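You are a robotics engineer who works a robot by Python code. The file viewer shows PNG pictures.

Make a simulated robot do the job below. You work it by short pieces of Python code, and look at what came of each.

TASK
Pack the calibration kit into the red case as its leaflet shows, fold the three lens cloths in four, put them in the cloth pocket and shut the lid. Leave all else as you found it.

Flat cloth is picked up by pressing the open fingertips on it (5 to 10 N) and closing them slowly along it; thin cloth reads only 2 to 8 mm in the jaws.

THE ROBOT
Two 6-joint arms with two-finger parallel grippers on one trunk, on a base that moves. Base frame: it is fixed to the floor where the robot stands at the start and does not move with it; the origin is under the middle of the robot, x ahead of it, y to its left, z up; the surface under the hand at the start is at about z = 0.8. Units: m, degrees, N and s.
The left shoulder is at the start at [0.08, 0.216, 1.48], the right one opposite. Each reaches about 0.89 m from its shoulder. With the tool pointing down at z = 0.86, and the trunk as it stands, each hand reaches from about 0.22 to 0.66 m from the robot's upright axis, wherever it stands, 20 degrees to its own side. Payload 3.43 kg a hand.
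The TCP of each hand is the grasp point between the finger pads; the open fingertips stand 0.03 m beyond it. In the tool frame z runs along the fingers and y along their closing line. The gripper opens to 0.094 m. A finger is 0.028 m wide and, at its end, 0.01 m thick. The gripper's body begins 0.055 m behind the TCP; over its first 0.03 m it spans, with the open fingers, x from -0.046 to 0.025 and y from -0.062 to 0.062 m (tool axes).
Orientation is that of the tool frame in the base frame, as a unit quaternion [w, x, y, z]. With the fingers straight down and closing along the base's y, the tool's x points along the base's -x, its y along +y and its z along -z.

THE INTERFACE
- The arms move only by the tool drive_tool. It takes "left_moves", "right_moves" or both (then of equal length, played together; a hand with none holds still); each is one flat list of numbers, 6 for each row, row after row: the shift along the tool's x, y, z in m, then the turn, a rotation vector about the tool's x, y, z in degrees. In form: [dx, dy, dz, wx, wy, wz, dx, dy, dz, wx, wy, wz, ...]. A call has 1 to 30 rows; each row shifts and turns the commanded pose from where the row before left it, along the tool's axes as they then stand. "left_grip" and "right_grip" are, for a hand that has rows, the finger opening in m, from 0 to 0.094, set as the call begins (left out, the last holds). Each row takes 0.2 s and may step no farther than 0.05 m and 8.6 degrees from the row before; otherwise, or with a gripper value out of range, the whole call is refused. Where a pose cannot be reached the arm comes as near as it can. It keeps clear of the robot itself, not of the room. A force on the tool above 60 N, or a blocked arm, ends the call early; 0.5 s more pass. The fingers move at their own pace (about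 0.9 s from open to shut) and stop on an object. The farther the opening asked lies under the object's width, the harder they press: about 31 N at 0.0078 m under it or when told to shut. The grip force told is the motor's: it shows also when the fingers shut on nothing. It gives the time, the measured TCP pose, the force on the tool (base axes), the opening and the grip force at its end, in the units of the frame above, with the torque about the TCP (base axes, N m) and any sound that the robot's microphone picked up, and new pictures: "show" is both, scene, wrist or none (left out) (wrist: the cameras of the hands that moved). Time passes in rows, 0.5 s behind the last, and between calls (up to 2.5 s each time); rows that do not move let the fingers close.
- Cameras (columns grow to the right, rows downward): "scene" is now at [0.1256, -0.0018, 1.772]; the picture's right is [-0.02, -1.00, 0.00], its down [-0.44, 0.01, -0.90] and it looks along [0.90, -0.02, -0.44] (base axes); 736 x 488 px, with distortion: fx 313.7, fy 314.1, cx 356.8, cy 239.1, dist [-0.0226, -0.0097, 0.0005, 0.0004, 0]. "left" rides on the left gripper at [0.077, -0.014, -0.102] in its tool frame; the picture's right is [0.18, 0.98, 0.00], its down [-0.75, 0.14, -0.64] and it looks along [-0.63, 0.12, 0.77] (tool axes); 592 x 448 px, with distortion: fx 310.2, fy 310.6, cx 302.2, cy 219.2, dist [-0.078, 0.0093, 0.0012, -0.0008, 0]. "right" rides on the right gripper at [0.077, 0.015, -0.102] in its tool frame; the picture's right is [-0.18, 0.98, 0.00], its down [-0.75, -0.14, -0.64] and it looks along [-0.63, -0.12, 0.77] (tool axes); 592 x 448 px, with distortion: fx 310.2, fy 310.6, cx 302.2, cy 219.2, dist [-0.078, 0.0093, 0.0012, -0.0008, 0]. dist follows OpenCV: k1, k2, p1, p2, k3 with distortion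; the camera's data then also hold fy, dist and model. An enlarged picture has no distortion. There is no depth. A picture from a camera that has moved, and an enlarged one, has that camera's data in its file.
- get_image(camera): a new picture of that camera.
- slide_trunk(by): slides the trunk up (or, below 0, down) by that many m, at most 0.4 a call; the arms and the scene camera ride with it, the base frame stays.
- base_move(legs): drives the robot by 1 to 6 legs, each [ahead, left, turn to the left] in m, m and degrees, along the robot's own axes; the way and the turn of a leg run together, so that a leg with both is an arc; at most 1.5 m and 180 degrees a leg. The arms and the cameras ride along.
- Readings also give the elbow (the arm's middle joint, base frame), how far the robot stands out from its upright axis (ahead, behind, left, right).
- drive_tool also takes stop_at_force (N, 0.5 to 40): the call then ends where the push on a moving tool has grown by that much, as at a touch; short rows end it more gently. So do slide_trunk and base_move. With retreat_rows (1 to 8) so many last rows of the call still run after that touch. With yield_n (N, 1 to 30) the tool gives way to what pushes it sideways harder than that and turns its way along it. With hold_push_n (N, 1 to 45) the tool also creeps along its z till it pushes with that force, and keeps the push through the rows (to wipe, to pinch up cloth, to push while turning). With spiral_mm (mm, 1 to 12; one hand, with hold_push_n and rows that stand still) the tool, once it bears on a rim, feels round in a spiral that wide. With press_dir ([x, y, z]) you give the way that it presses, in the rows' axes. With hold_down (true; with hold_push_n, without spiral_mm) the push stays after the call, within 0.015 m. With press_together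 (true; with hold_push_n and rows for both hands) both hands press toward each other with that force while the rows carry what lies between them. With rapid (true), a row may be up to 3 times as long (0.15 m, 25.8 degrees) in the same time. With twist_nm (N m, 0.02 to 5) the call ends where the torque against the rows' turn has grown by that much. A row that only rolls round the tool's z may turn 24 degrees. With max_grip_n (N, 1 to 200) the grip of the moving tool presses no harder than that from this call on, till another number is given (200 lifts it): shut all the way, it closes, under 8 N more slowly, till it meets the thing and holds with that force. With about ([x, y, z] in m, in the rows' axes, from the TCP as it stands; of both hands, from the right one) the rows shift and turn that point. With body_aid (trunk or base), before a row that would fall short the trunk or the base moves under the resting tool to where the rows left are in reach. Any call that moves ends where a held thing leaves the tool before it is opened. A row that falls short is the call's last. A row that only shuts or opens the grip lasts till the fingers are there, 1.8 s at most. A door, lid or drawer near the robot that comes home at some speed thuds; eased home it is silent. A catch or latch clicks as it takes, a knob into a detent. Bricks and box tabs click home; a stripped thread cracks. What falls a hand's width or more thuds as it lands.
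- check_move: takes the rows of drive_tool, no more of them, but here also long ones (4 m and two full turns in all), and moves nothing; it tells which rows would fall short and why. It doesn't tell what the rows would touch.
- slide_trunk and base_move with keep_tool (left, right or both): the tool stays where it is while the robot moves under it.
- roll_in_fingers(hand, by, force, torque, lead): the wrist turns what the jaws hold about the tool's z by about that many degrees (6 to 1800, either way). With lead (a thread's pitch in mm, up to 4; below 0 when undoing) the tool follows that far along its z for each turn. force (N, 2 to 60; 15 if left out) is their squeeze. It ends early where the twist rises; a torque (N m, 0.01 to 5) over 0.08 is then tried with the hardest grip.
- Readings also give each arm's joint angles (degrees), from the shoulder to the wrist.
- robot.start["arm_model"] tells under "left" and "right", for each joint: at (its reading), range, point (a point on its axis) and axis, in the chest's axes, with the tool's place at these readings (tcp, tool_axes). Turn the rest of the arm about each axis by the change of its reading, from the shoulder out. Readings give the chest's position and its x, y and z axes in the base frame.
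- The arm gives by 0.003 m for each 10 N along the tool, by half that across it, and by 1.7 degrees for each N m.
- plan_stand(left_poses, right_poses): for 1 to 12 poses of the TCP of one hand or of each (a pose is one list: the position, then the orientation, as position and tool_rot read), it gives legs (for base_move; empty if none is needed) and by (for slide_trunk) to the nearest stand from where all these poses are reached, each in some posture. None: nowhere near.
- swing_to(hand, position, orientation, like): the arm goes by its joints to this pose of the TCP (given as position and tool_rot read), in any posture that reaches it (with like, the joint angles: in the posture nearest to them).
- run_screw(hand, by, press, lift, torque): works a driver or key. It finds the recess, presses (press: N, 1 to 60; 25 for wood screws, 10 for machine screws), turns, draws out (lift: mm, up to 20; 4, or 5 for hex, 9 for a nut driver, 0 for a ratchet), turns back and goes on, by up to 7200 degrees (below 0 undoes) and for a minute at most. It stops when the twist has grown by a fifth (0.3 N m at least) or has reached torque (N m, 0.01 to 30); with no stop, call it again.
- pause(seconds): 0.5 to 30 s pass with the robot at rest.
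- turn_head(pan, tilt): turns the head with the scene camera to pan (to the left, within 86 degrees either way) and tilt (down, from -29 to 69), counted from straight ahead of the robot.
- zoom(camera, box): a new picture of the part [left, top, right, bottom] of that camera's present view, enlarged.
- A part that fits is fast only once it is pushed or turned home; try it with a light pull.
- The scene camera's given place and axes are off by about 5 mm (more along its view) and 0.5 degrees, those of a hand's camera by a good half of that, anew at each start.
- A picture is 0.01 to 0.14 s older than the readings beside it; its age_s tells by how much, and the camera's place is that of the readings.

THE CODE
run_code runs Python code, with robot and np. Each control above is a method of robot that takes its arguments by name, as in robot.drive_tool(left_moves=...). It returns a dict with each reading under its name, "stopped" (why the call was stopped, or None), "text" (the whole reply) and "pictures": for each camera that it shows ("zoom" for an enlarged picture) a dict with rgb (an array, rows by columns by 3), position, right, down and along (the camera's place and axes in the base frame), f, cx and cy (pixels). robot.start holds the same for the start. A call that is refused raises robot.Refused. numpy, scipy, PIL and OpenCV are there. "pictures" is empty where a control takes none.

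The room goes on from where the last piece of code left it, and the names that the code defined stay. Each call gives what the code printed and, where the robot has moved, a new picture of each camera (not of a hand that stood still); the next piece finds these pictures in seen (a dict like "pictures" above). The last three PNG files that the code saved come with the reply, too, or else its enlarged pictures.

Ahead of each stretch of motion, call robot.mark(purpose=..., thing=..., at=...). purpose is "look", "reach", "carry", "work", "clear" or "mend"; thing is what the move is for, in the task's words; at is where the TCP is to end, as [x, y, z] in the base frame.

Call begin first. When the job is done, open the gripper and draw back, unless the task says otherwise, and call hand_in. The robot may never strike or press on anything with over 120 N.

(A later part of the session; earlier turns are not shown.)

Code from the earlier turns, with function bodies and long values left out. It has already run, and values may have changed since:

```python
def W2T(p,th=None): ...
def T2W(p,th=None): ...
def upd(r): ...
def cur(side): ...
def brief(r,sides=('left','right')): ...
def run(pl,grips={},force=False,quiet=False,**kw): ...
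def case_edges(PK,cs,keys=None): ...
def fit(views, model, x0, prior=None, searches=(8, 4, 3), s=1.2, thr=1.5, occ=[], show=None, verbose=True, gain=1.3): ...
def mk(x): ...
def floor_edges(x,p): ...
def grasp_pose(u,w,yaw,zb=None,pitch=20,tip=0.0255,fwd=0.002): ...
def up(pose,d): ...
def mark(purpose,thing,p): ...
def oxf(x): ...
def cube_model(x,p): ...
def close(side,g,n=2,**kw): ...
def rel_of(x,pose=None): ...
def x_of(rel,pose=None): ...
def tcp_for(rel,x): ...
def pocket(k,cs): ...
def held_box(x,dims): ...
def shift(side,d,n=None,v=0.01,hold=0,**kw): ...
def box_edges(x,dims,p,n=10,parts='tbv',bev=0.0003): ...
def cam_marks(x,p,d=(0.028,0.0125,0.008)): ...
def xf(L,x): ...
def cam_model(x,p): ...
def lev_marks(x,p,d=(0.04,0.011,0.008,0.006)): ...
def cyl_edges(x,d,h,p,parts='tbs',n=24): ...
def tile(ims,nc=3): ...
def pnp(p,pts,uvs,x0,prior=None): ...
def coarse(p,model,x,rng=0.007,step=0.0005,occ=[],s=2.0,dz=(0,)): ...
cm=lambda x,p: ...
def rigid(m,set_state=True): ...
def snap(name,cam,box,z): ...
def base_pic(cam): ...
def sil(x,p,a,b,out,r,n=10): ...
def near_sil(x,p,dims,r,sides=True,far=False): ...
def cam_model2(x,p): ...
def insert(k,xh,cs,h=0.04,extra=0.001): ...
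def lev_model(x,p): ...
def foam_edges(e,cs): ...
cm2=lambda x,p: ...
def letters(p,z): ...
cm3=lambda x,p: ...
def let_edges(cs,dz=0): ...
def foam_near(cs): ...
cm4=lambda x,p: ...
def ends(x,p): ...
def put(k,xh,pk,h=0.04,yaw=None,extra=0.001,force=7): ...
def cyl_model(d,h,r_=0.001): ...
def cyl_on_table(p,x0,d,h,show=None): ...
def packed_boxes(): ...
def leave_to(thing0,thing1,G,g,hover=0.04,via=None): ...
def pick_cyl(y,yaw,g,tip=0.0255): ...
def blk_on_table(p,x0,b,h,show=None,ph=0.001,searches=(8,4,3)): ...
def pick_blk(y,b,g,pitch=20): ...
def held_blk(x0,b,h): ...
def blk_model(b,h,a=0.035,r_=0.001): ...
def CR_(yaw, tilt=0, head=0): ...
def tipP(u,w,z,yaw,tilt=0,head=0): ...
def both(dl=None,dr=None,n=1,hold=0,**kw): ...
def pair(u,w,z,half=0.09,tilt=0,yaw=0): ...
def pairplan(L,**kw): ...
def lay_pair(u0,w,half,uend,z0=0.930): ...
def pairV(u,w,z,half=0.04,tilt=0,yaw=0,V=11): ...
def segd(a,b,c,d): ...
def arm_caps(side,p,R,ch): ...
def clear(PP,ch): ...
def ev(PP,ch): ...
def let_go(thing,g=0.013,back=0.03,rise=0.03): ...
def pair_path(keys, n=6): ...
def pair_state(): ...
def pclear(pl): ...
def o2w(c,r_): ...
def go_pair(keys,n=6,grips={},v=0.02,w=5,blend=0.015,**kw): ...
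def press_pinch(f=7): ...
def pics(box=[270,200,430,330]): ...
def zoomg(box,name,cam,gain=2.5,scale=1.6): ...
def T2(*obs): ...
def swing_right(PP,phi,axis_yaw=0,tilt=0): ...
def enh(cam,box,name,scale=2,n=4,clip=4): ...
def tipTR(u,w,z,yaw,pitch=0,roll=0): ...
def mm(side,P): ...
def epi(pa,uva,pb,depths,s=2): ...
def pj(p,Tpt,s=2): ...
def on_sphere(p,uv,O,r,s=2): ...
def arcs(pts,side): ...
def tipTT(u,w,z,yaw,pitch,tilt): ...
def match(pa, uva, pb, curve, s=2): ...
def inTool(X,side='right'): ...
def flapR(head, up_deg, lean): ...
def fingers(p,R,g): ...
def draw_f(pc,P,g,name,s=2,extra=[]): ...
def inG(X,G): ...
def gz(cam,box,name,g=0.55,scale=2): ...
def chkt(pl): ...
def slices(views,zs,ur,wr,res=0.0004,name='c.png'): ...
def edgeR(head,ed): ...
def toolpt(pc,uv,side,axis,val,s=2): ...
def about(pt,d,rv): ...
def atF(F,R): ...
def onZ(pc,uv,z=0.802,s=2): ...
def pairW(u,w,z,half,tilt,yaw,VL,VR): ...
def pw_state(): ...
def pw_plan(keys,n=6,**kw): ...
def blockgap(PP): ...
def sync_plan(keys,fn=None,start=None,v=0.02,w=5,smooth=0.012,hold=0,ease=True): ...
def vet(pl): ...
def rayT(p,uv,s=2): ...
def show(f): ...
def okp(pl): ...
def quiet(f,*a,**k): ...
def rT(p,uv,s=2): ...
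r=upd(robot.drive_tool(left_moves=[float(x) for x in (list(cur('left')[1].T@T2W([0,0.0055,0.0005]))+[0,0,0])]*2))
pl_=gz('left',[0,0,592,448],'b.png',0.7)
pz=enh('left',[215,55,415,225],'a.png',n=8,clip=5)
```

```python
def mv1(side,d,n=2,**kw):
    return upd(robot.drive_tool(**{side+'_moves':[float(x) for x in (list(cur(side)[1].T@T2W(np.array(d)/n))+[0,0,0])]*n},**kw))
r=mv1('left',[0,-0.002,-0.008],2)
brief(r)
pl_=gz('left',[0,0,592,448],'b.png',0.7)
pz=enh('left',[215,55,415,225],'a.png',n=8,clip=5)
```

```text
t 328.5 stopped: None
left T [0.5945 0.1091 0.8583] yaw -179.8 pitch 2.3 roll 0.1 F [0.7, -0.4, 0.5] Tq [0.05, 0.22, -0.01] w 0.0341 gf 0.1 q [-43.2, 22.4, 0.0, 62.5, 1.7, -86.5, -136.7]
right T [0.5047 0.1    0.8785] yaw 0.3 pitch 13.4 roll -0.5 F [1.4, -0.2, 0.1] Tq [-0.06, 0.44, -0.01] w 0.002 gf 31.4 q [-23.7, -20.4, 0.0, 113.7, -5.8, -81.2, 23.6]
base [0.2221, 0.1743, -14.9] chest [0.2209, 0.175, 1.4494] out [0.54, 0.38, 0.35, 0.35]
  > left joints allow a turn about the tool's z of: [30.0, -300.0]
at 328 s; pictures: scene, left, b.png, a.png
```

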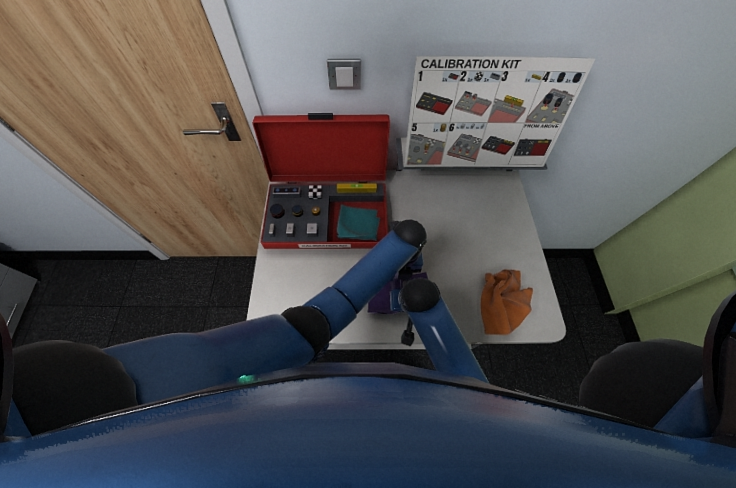

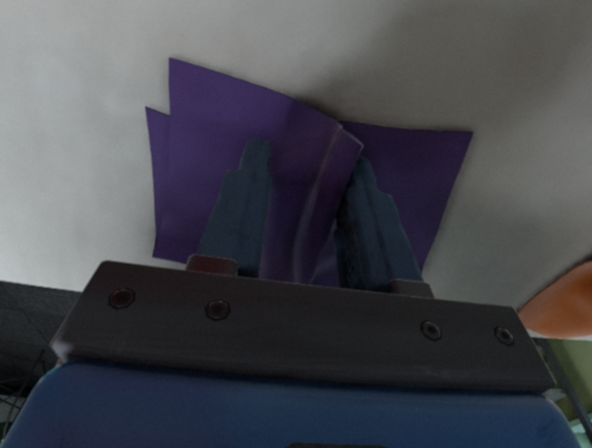

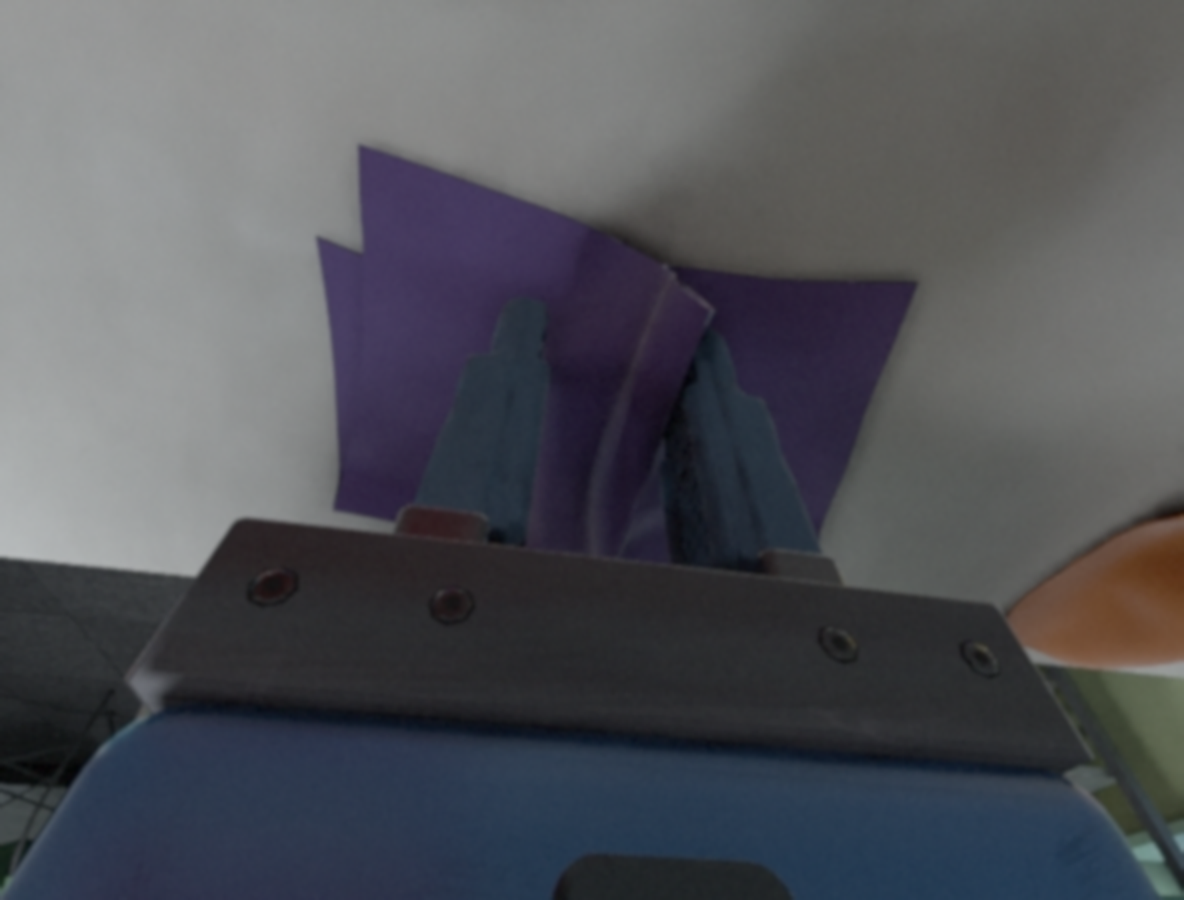

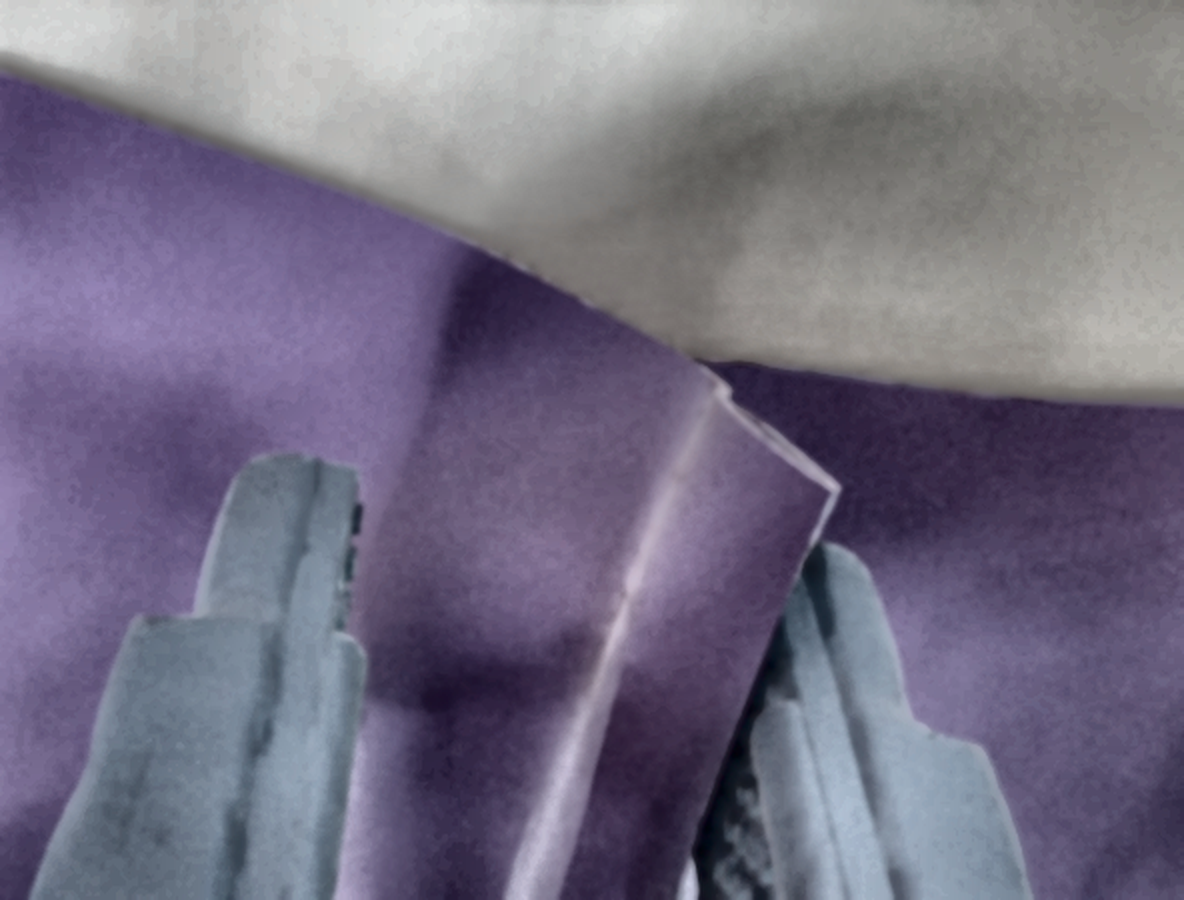

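```python
r=mv1('left',[0,-0.001,-0.009],2)
brief(r)
pl_=gz('left',[0,0,592,448],'b.png',0.7)
pz=enh('left',[215,55,415,225],'a.png',n=8,clip=5)
```

```text
t 329.2 stopped: None
left T [0.5945 0.1081 0.8497] yaw -179.8 pitch 2.3 roll 0.1 F [0.1, 0.6, 1.0] Tq [-0.05, 0.1, -0.06] w 0.0341 gf 0.2 q [-43.2, 22.9, 0.0, 60.2, 1.7, -84.6, -136.7]
right T [0.5048 0.1    0.8785] yaw 0.3 pitch 13.4 roll -0.5 F [1.5, -0.2, 0.1] Tq [-0.04, 0.44, -0.01] w 0.002 gf 30.6 q [-23.7, -20.4, 0.0, 113.7, -5.8, -81.2, 23.6]
base [0.2221, 0.1743, -14.9] chest [0.221, 0.1749, 1.4494] out [0.54, 0.38, 0.35, 0.35]
  > left joints allow a turn about the tool's z of: [30.0, -300.0]
at 329 s; pictures: scene, left, b.png, a.png
```

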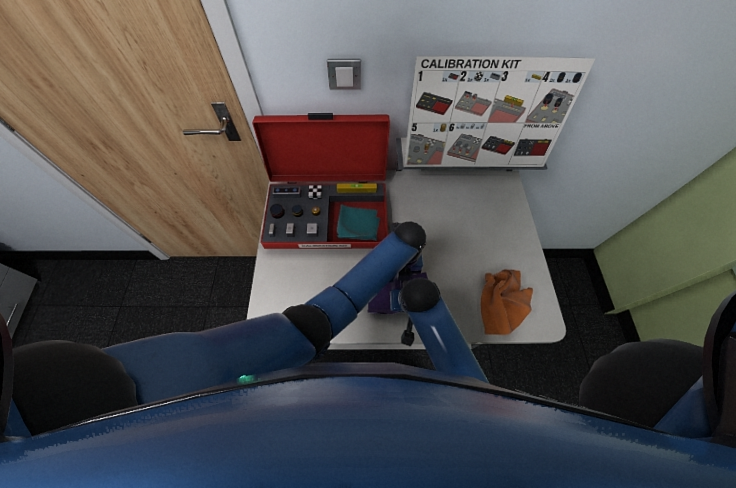

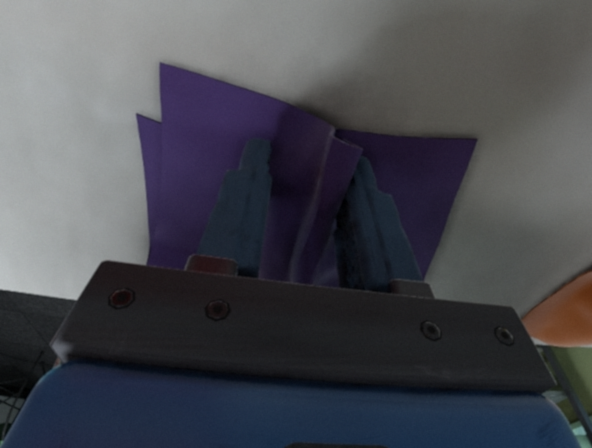

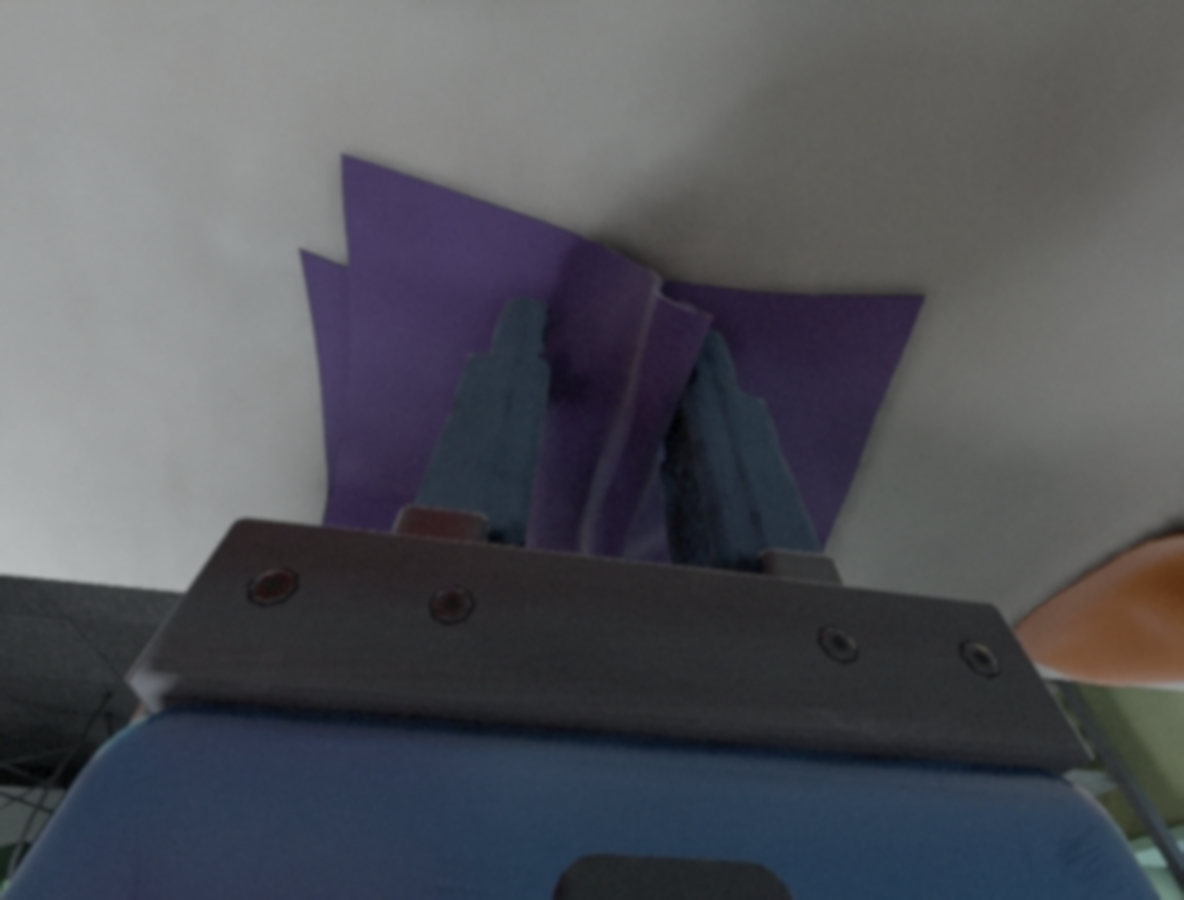

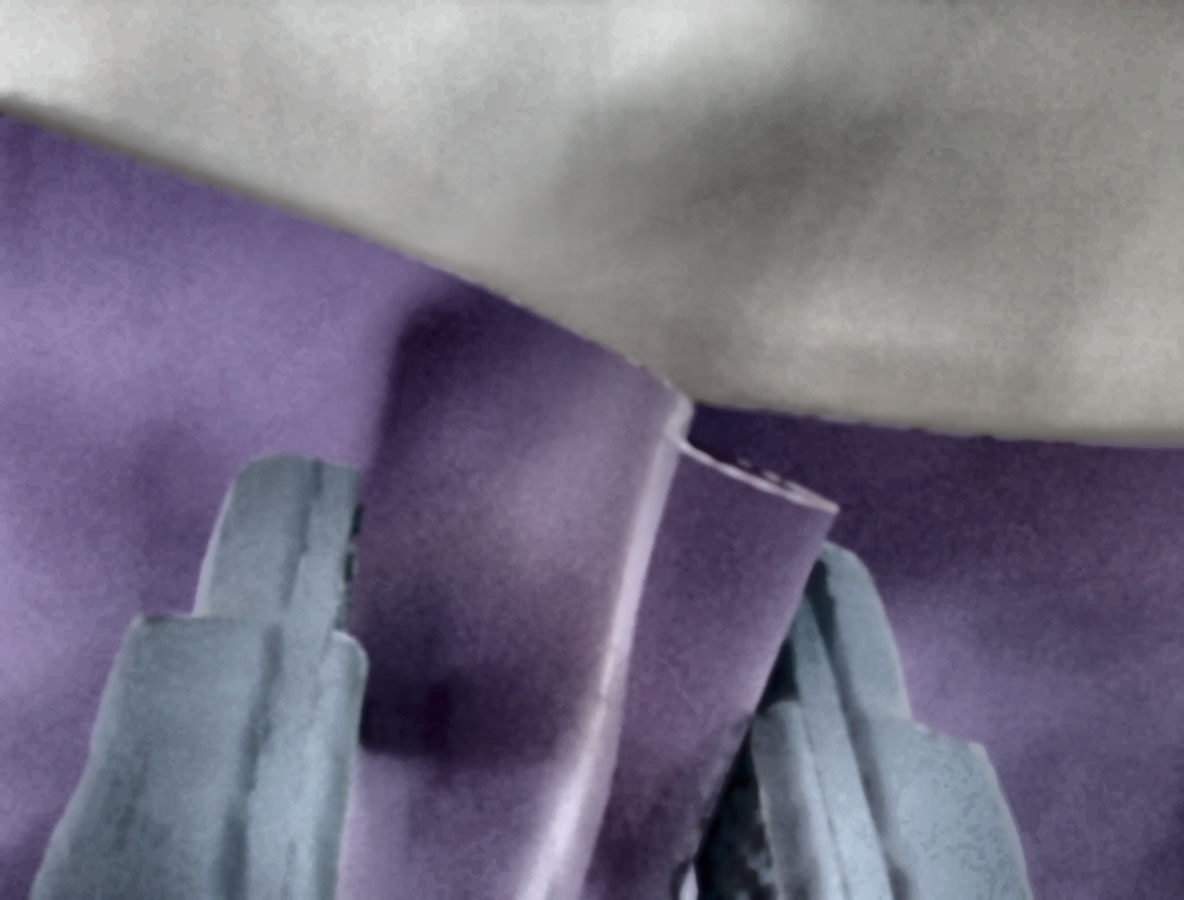

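```python
r=mv1('left',[0,0.002,0.006],1)
r=mv1('left',[0,-0.009,0.001],2,left_grip=0.014)
brief(r)
pl_=gz('left',[0,0,592,448],'b.png',0.7)
pz=enh('left',[215,55,415,225],'a.png',n=8,clip=5)
```

```text
t 330.8 stopped: None
left T [0.595  0.1012 0.8567] yaw -179.8 pitch 2.3 roll 0.2 F [0.6, 0.1, -0.5] Tq [-0.02, 0.2, -0.06] w 0.0141 gf 0.1 q [-43.8, 23.6, 0.0, 60.3, 1.7, -85.4, -136.1]
right T [0.5048 0.1002 0.8786] yaw 0.3 pitch 13.4 roll -0.5 F [1.4, -0.1, 0.3] Tq [-0.08, 0.43, -0.01] w 0.002 gf 30.8 q [-23.7, -20.4, 0.0, 113.7, -5.7, -81.2, 23.6]
base [0.2221, 0.1743, -14.9] chest [0.2209, 0.1752, 1.4494] out [0.54, 0.38, 0.35, 0.35]
  > left joints allow a turn about the tool's z of: [30.0, -300.0]
at 331 s; pictures: scene, left, b.png, a.png
```

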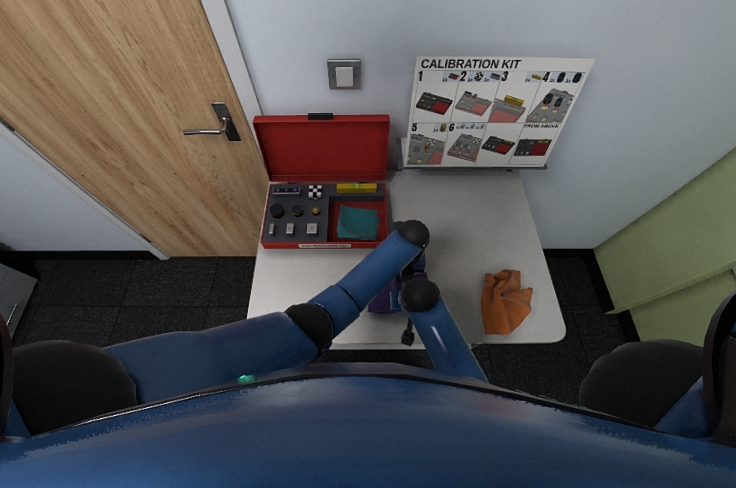

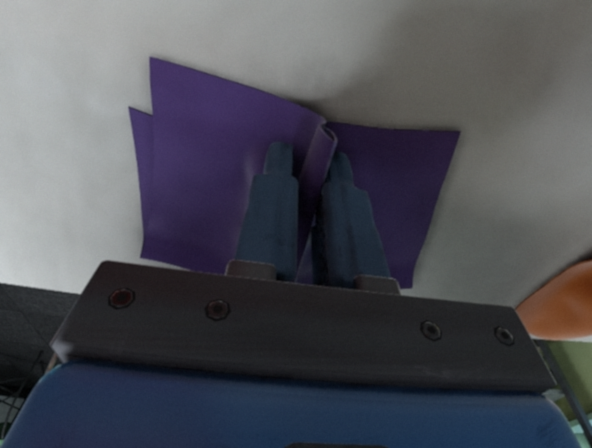

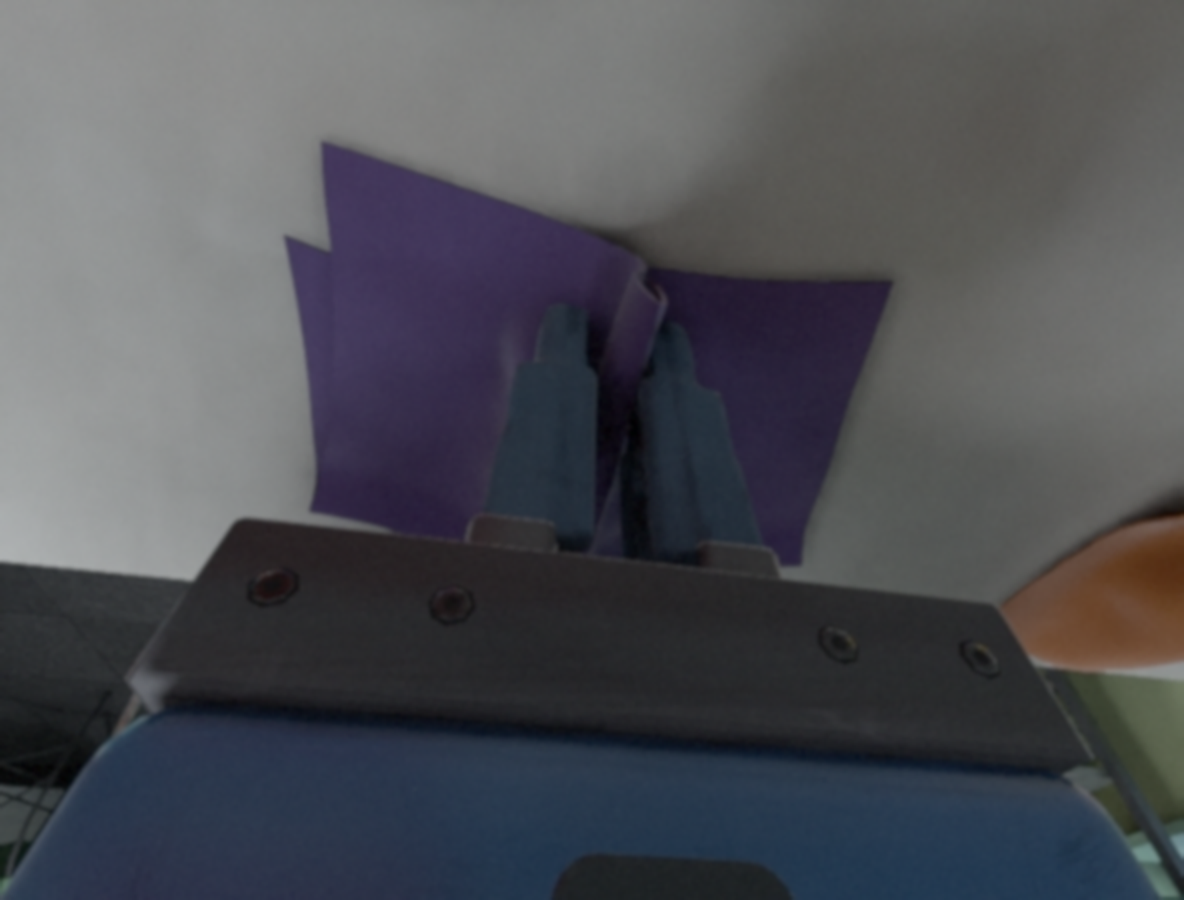

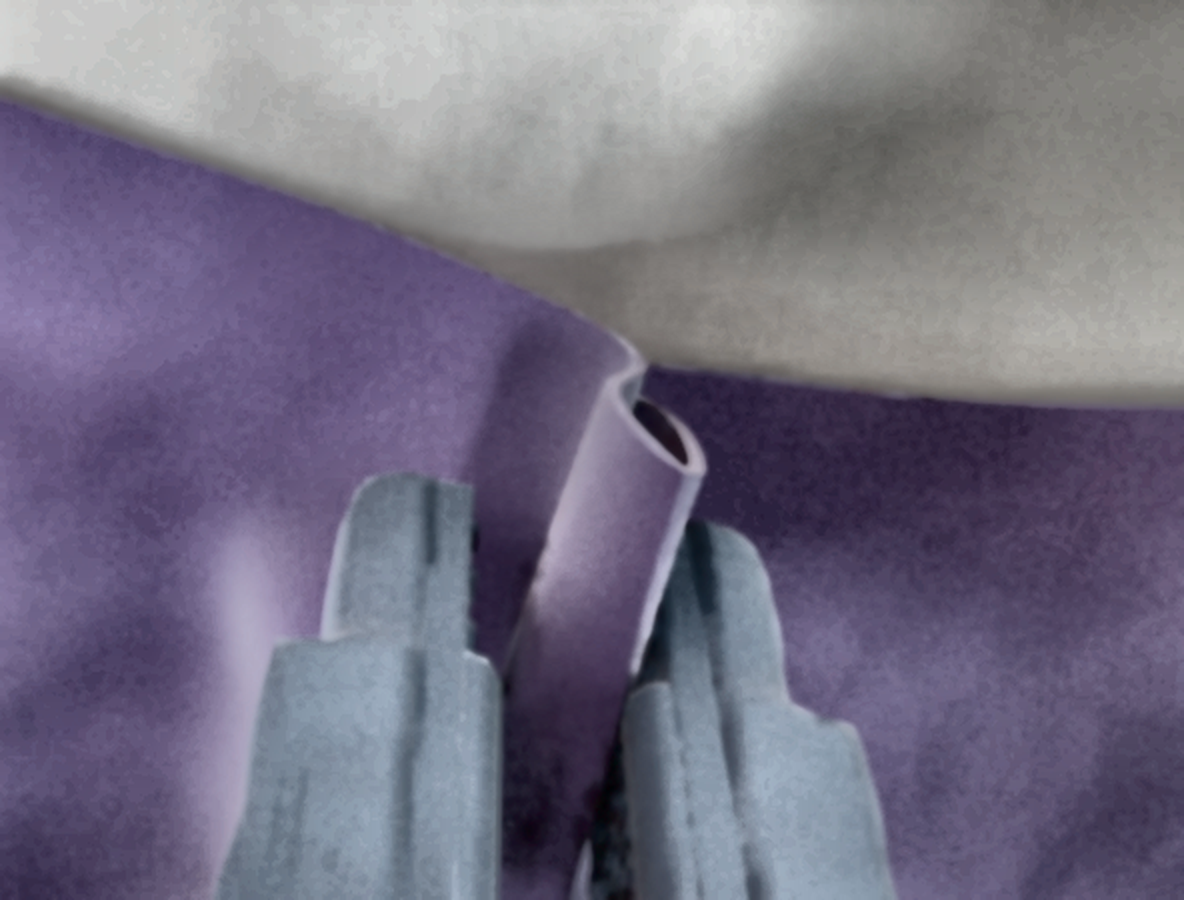

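```python
def onU(p,uv,u,s=2):
    o,d=rT(p,uv,s); return o+d*(u-o[0])/d[0]
for uv in [(200,178),(480,270),(600,325),(640,365),(610,395),(700,465),(660,368),(900,397)]:
    print(uv,[np.round(onU(pz,uv,u),3).tolist() for u in (0.616,0.620,0.624)])
for nm,uv in [('BL',(284,236)),('TL',(321,142)),('TR',(893,281))]: print(nm,np.round(onZ(pl_,uv,0.803),4))
print([np.round(onZ(pz,(240,600),z),3) for z in (0.81,0.82,0.83)])
```

```text
(200, 178) [[0.616, 0.138, 0.793], [0.62, 0.137, 0.804], [0.624, 0.135, 0.815]]
(480, 270) [[0.616, 0.11, 0.803], [0.62, 0.11, 0.813], [0.624, 0.111, 0.823]]
(600, 325) [[0.616, 0.098, 0.81], [0.62, 0.099, 0.82], [0.624, 0.101, 0.83]]
(640, 365) [[0.616, 0.095, 0.818], [0.62, 0.096, 0.827], [0.624, 0.098, 0.836]]
(610, 395) [[0.616, 0.098, 0.825], [0.62, 0.099, 0.834], [0.624, 0.1, 0.842]]
(700, 465) [[0.616, 0.09, 0.835], [0.62, 0.092, 0.843], [0.624, 0.094, 0.851]]
(660, 368) [[0.616, 0.093, 0.817], [0.62, 0.094, 0.827], [0.624, 0.096, 0.836]]
(900, 397) [[0.616, 0.069, 0.814], [0.62, 0.072, 0.823], [0.624, 0.075, 0.833]]
BL [0.6016 0.1943 0.803 ]
TL [0.628  0.1806 0.803 ]
TR [0.6209 0.0226 0.803 ]
[array([0.579, 0.129, 0.81 ]), array([0.586, 0.128, 0.82 ]), array([0.592, 0.128, 0.83 ])]
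at 331 s; pictures: none, as the robot has not moved
```

```python
r=mv1('left',[0,-0.001,0.002],2,left_grip=0.0)
r=upd(robot.drive_tool(left_moves=[0.0]*6))
brief(r)
pl_=gz('left',[0,0,592,448],'b.png',0.7)
pz=enh('left',[235,70,395,205],'a.png',n=8,clip=5)
```

```text
t 332.3 stopped: None
left T [0.5944 0.0999 0.8587] yaw -179.7 pitch 2.3 roll 0.2 F [1.0, 0.4, -0.3] Tq [0.07, 0.33, -0.13] w 0.0024 gf 31.3 q [-43.9, 23.6, 0.0, 60.8, 1.7, -85.8, -136.0]
right T [0.5047 0.1    0.8785] yaw 0.3 pitch 13.4 roll -0.5 F [1.5, -0.1, 0.2] Tq [-0.07, 0.45, -0.02] w 0.002 gf 30.5 q [-23.7, -20.4, 0.0, 113.7, -5.8, -81.2, 23.6]
base [0.2221, 0.1743, -14.9] chest [0.2209, 0.1751, 1.4494] out [0.53, 0.38, 0.35, 0.35]
  > left joints allow a turn about the tool's z of: [30.0, -300.0]
at 332 s; pictures: scene, left, b.png, a.png
```

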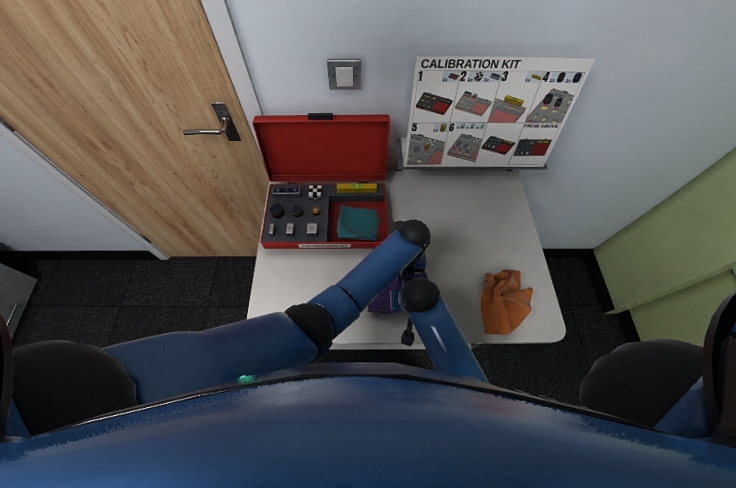

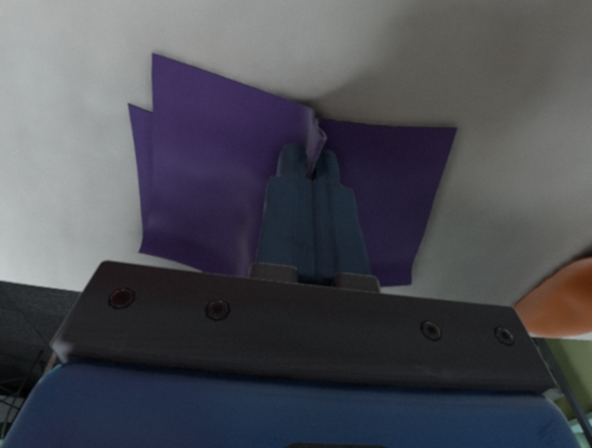

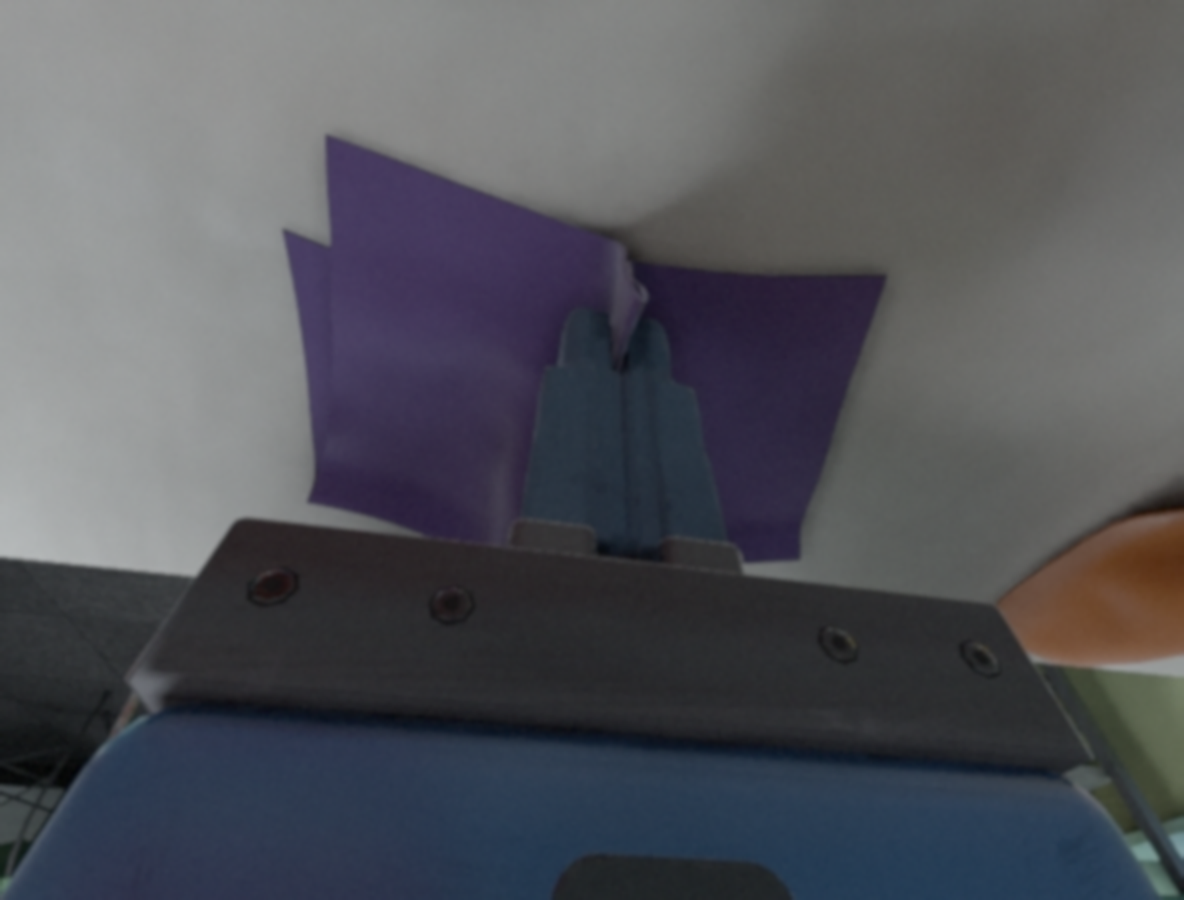

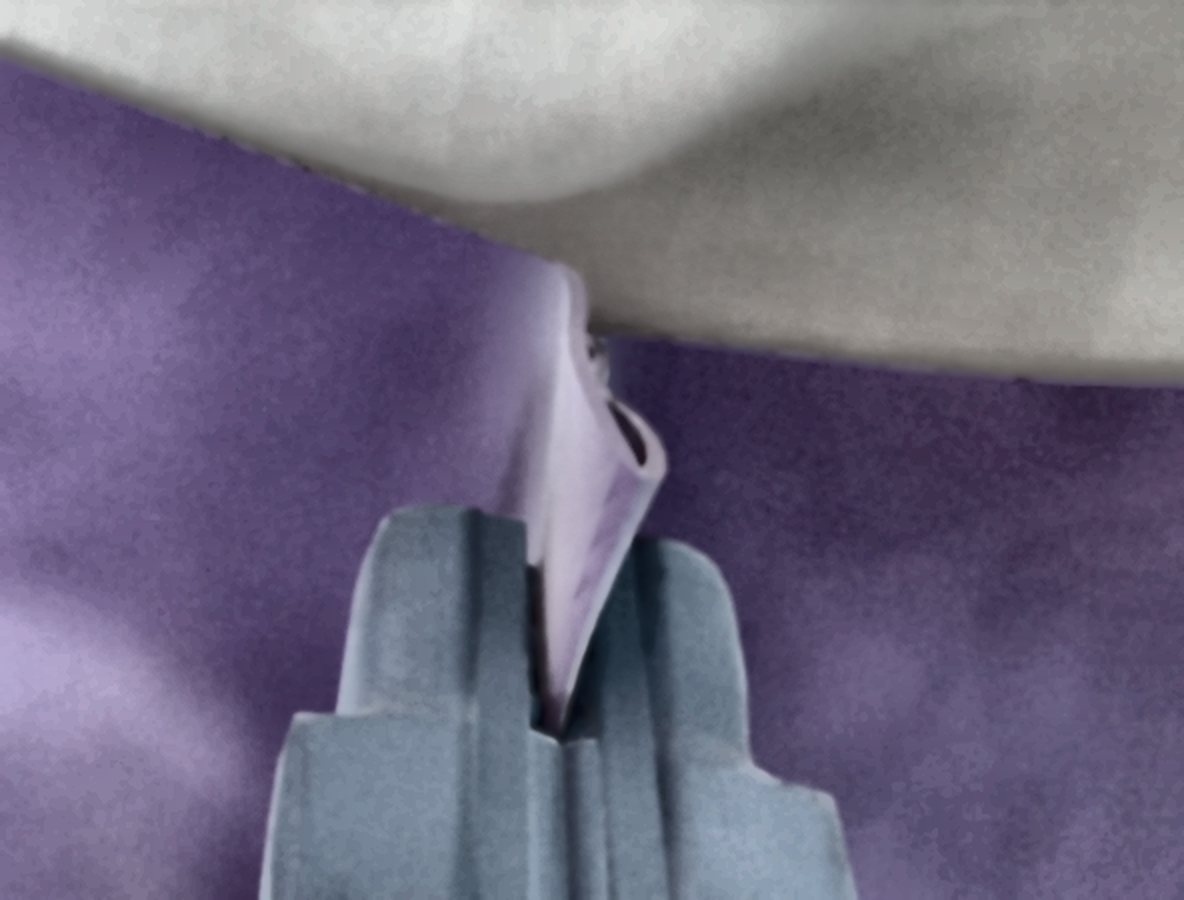

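```python
mark('mend','purple lens cloth',pair(0.553,0.101,0.835,0.064,0,0)[1][0])
r=both([0,0,-0.002],[0,0,-0.018],n=2)
r=both([0,0,0],[0,0,0],n=1,left_grip=0.016,right_grip=0.016)
keys=[(0.553,0.100,0.872,0.0415,0,-90,2,13.5),(0.553,0.100,0.882,0.055,0,-62,1.5,10),(0.553,0.101,0.878,0.066,0,-15,0.5,2),(0.553,0.101,0.862,0.066,0,0,0,0)]
pl=sync_plan(keys,v=0.03,w=7,smooth=0.01)
pclear(pl); ok,t=okp(pl); print(t, min(blockgap(x) for x in zip(pl['left'],pl['right'])))
if ok:
    r=run(pl)
    p=gz('scene',[330,225,480,345],'a.png',0.6)
    pl_=gz('left',[0,0,592,448],'b.png',0.7)
    pr_=gz('right',[0,0,592,448],'c.png',0.7)
```

```text
arm clearance 0.017 fo-wr row 1
every row is in reach 0.019839468909654275
left 16 rows; min margin 16.4 at 12 [-40.  11.   0.  88.   0. -99. -66.] max stretch 0.616 end [-42.   8.   0.  88.  -0. -97. -48.]
right 16 rows; min margin 14.6 at 12 [  -4.  -11.    0.  113.    2. -100.  -69.] max stretch 0.467 end [ -5.  -8.   0. 107.  -0. -99. -85.]
t 337.5 stopped: None
left T [0.5531 0.1668 0.892 ] yaw -89.9 pitch -0.1 roll 0.1 F [1.7, -0.5, 0.2] Tq [0.06, 0.29, 0.02] w 0.0154 gf 0.0 q [-42.1, 8.5, 0.0, 88.3, -0.2, -96.7, -47.8]
right T [0.5537 0.0349 0.8913] yaw 90.0 pitch 0.0 roll 0.4 F [-0.7, -0.4, -0.1] Tq [-0.04, 0.06, 0.04] w 0.0161 gf 0.0 q [-4.7, -7.8, 0.0, 106.4, 0.0, -99.0, -85.3]
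base [0.2221, 0.1743, -14.9] chest [0.221, 0.175, 1.4494] out [0.44, 0.38, 0.35, 0.35]
  > left joints allow a turn about the tool's z of: [120.0, -220.0]
  > right joints allow a turn about the tool's z of: [250.0, -80.0]
at 337 s; pictures: scene, right, left, a.png, b.png, c.png
```

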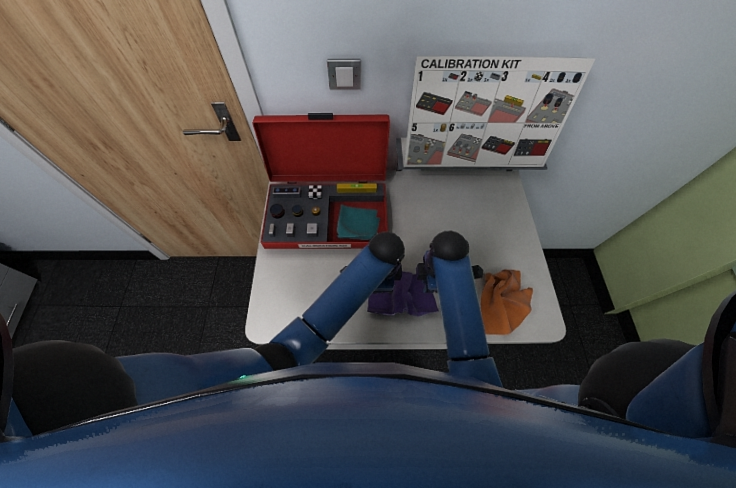

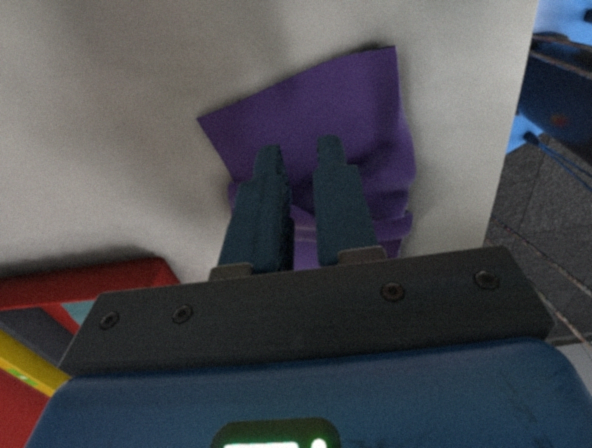

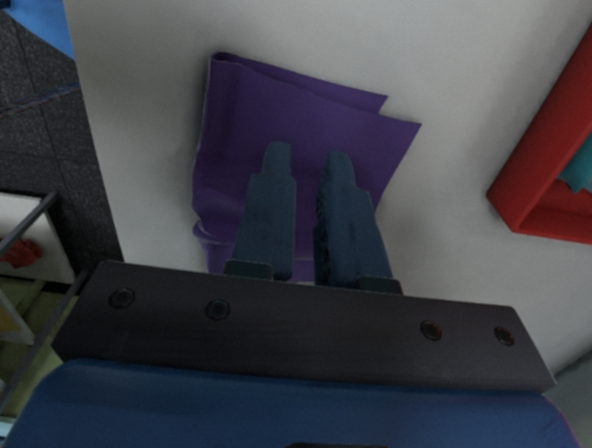

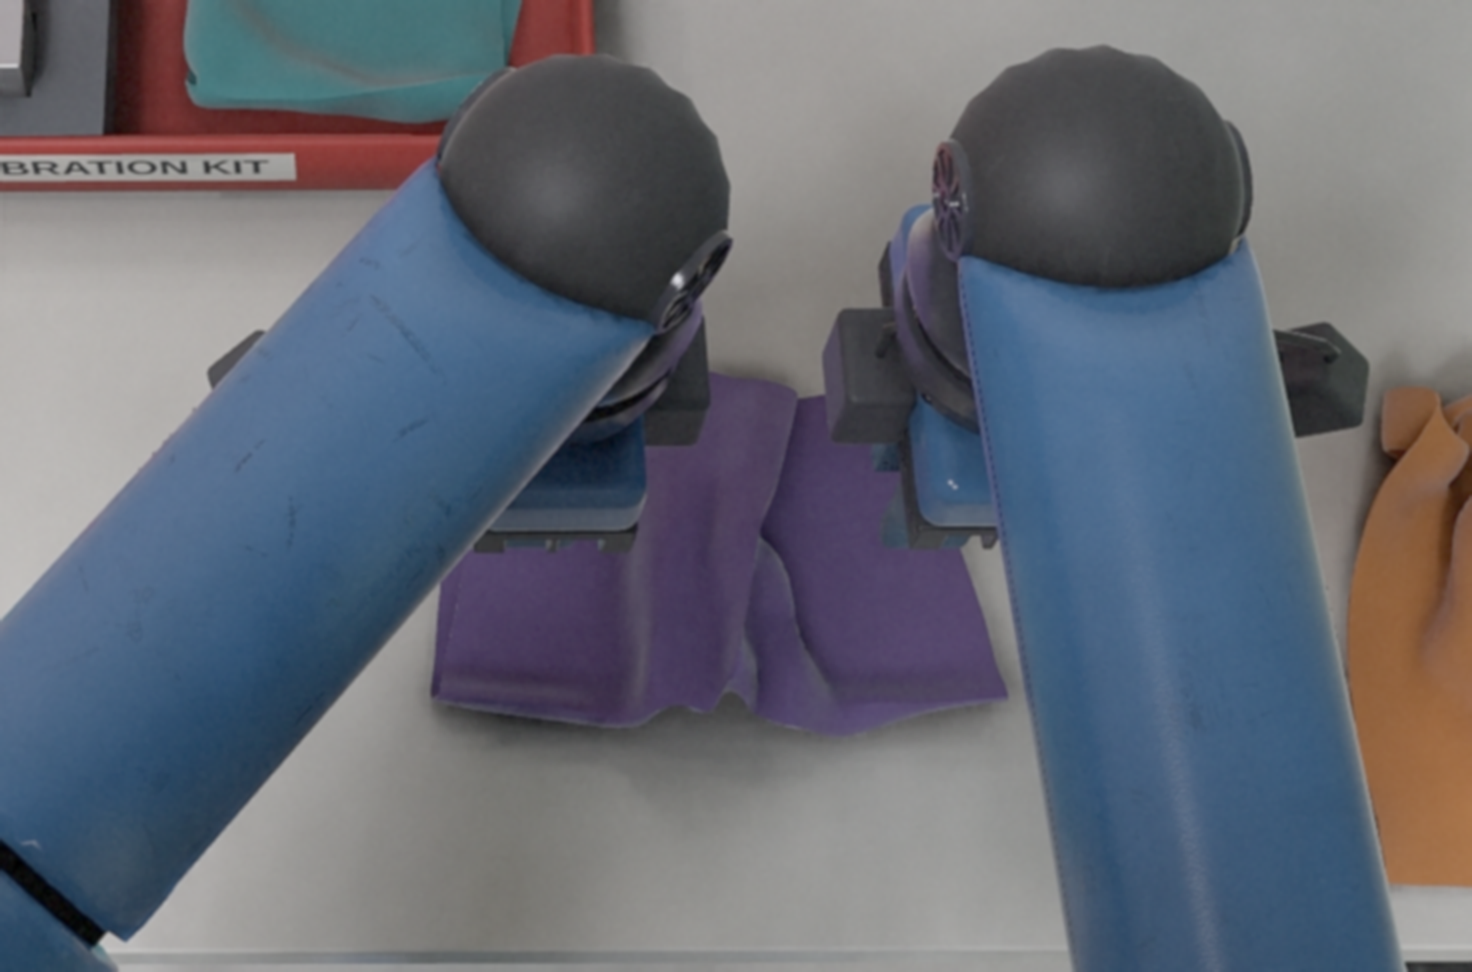

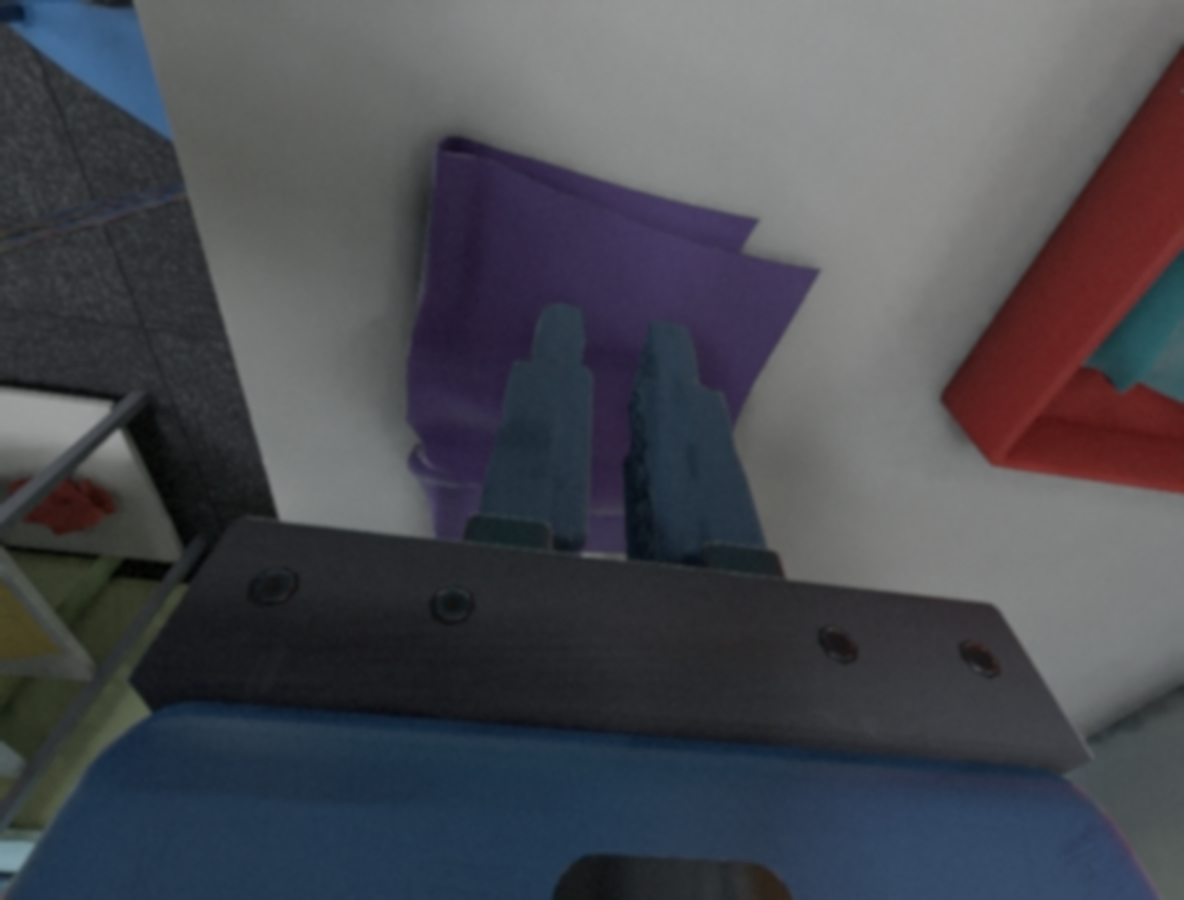

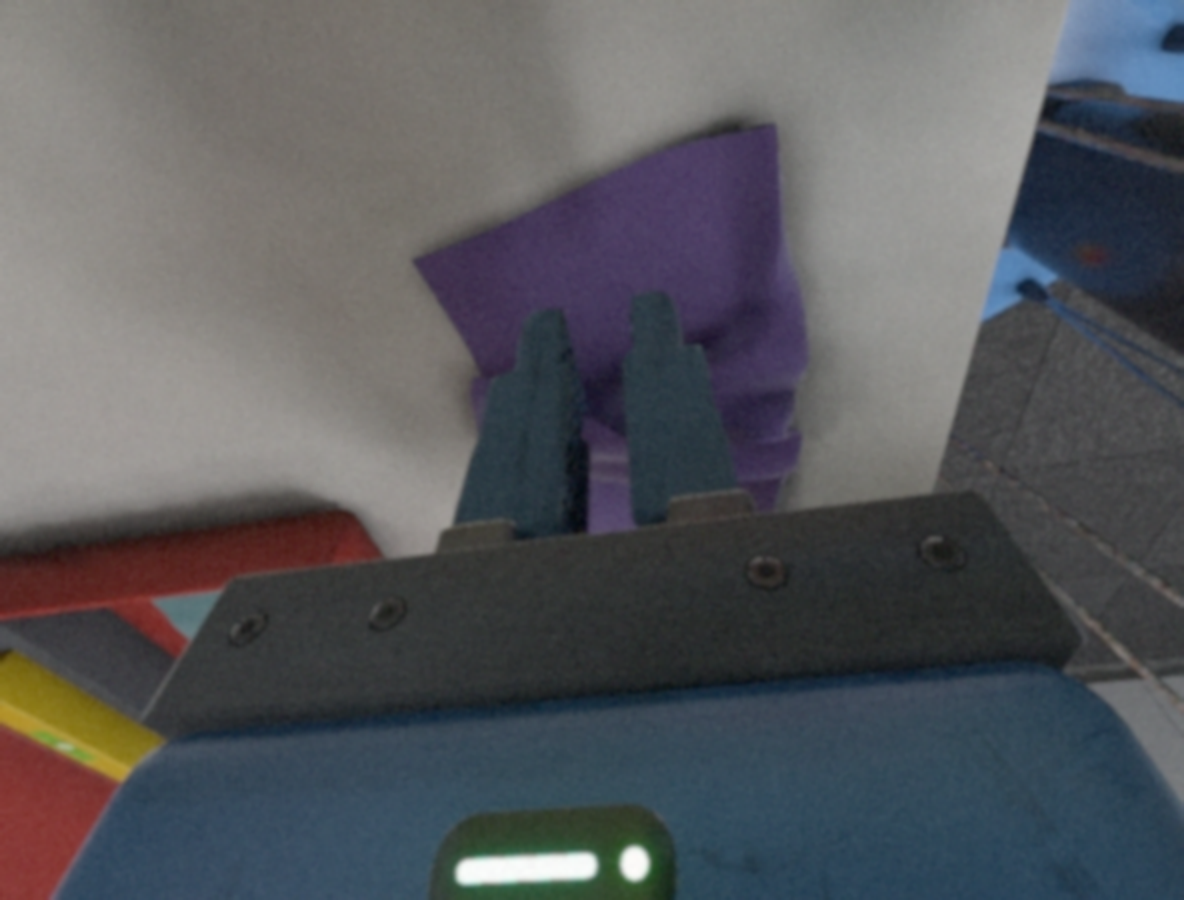

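```python
cL=onZ(pl_,(440,145),0.808);TL=onZ(pl_,(821,270),0.803);BL=onZ(pl_,(759,219),0.803)
cR=onZ(pr_,(776,125),0.808);TR_=onZ(pr_,(413,262),0.803)
print(np.round([cL,TL,BL,cR,TR_],4))
print(np.round([onZ(p,(431,696),0.808),onZ(p,(1007,698),0.808),onZ(p,(797,392),0.812),onZ(p,(835,700),0.808),onZ(p,(625,620),0.808)],4))
def rigid(a,b,A,B):
    a,b,A,B=[np.array(x[:2]) for x in (a,b,A,B)]
    th=np.arctan2(*(B-A)[::-1])-np.arctan2(*(b-a)[::-1])
    R=np.array([[np.cos(th),-np.sin(th)],[np.sin(th),np.cos(th)]])
    return lambda x:(R@(np.array(x[:2])-(a+b)/2)+(A+B)/2), np.degrees(th)
fL,thL=rigid(cL,TL,(0.496,0.228),(0.6277,0.2208)); fR,thR=rigid(cR,TR_,(0.485,-0.021),(0.610,-0.028))
print(thL,thR,fL((0.553,0.166)),fR((0.553,0.036)))
```

```text
[[0.4959 0.1993 0.808 ]
 [0.6274 0.182  0.803 ]
 [0.5994 0.1948 0.803 ]
 [0.4957 0.0001 0.808 ]
 [0.6202 0.0214 0.803 ]]
[[ 0.4984  0.2001  0.808 ]
 [ 0.4972 -0.0015  0.808 ]
 [ 0.6104  0.0631  0.812 ]
 [ 0.4967  0.0587  0.808 ]
 [ 0.5255  0.1307  0.808 ]]
4.365502287986845 -12.913633296749564 [0.5551 0.1992] [0.5483 0.0012]
at 337 s; pictures: none, as the robot has not moved
```

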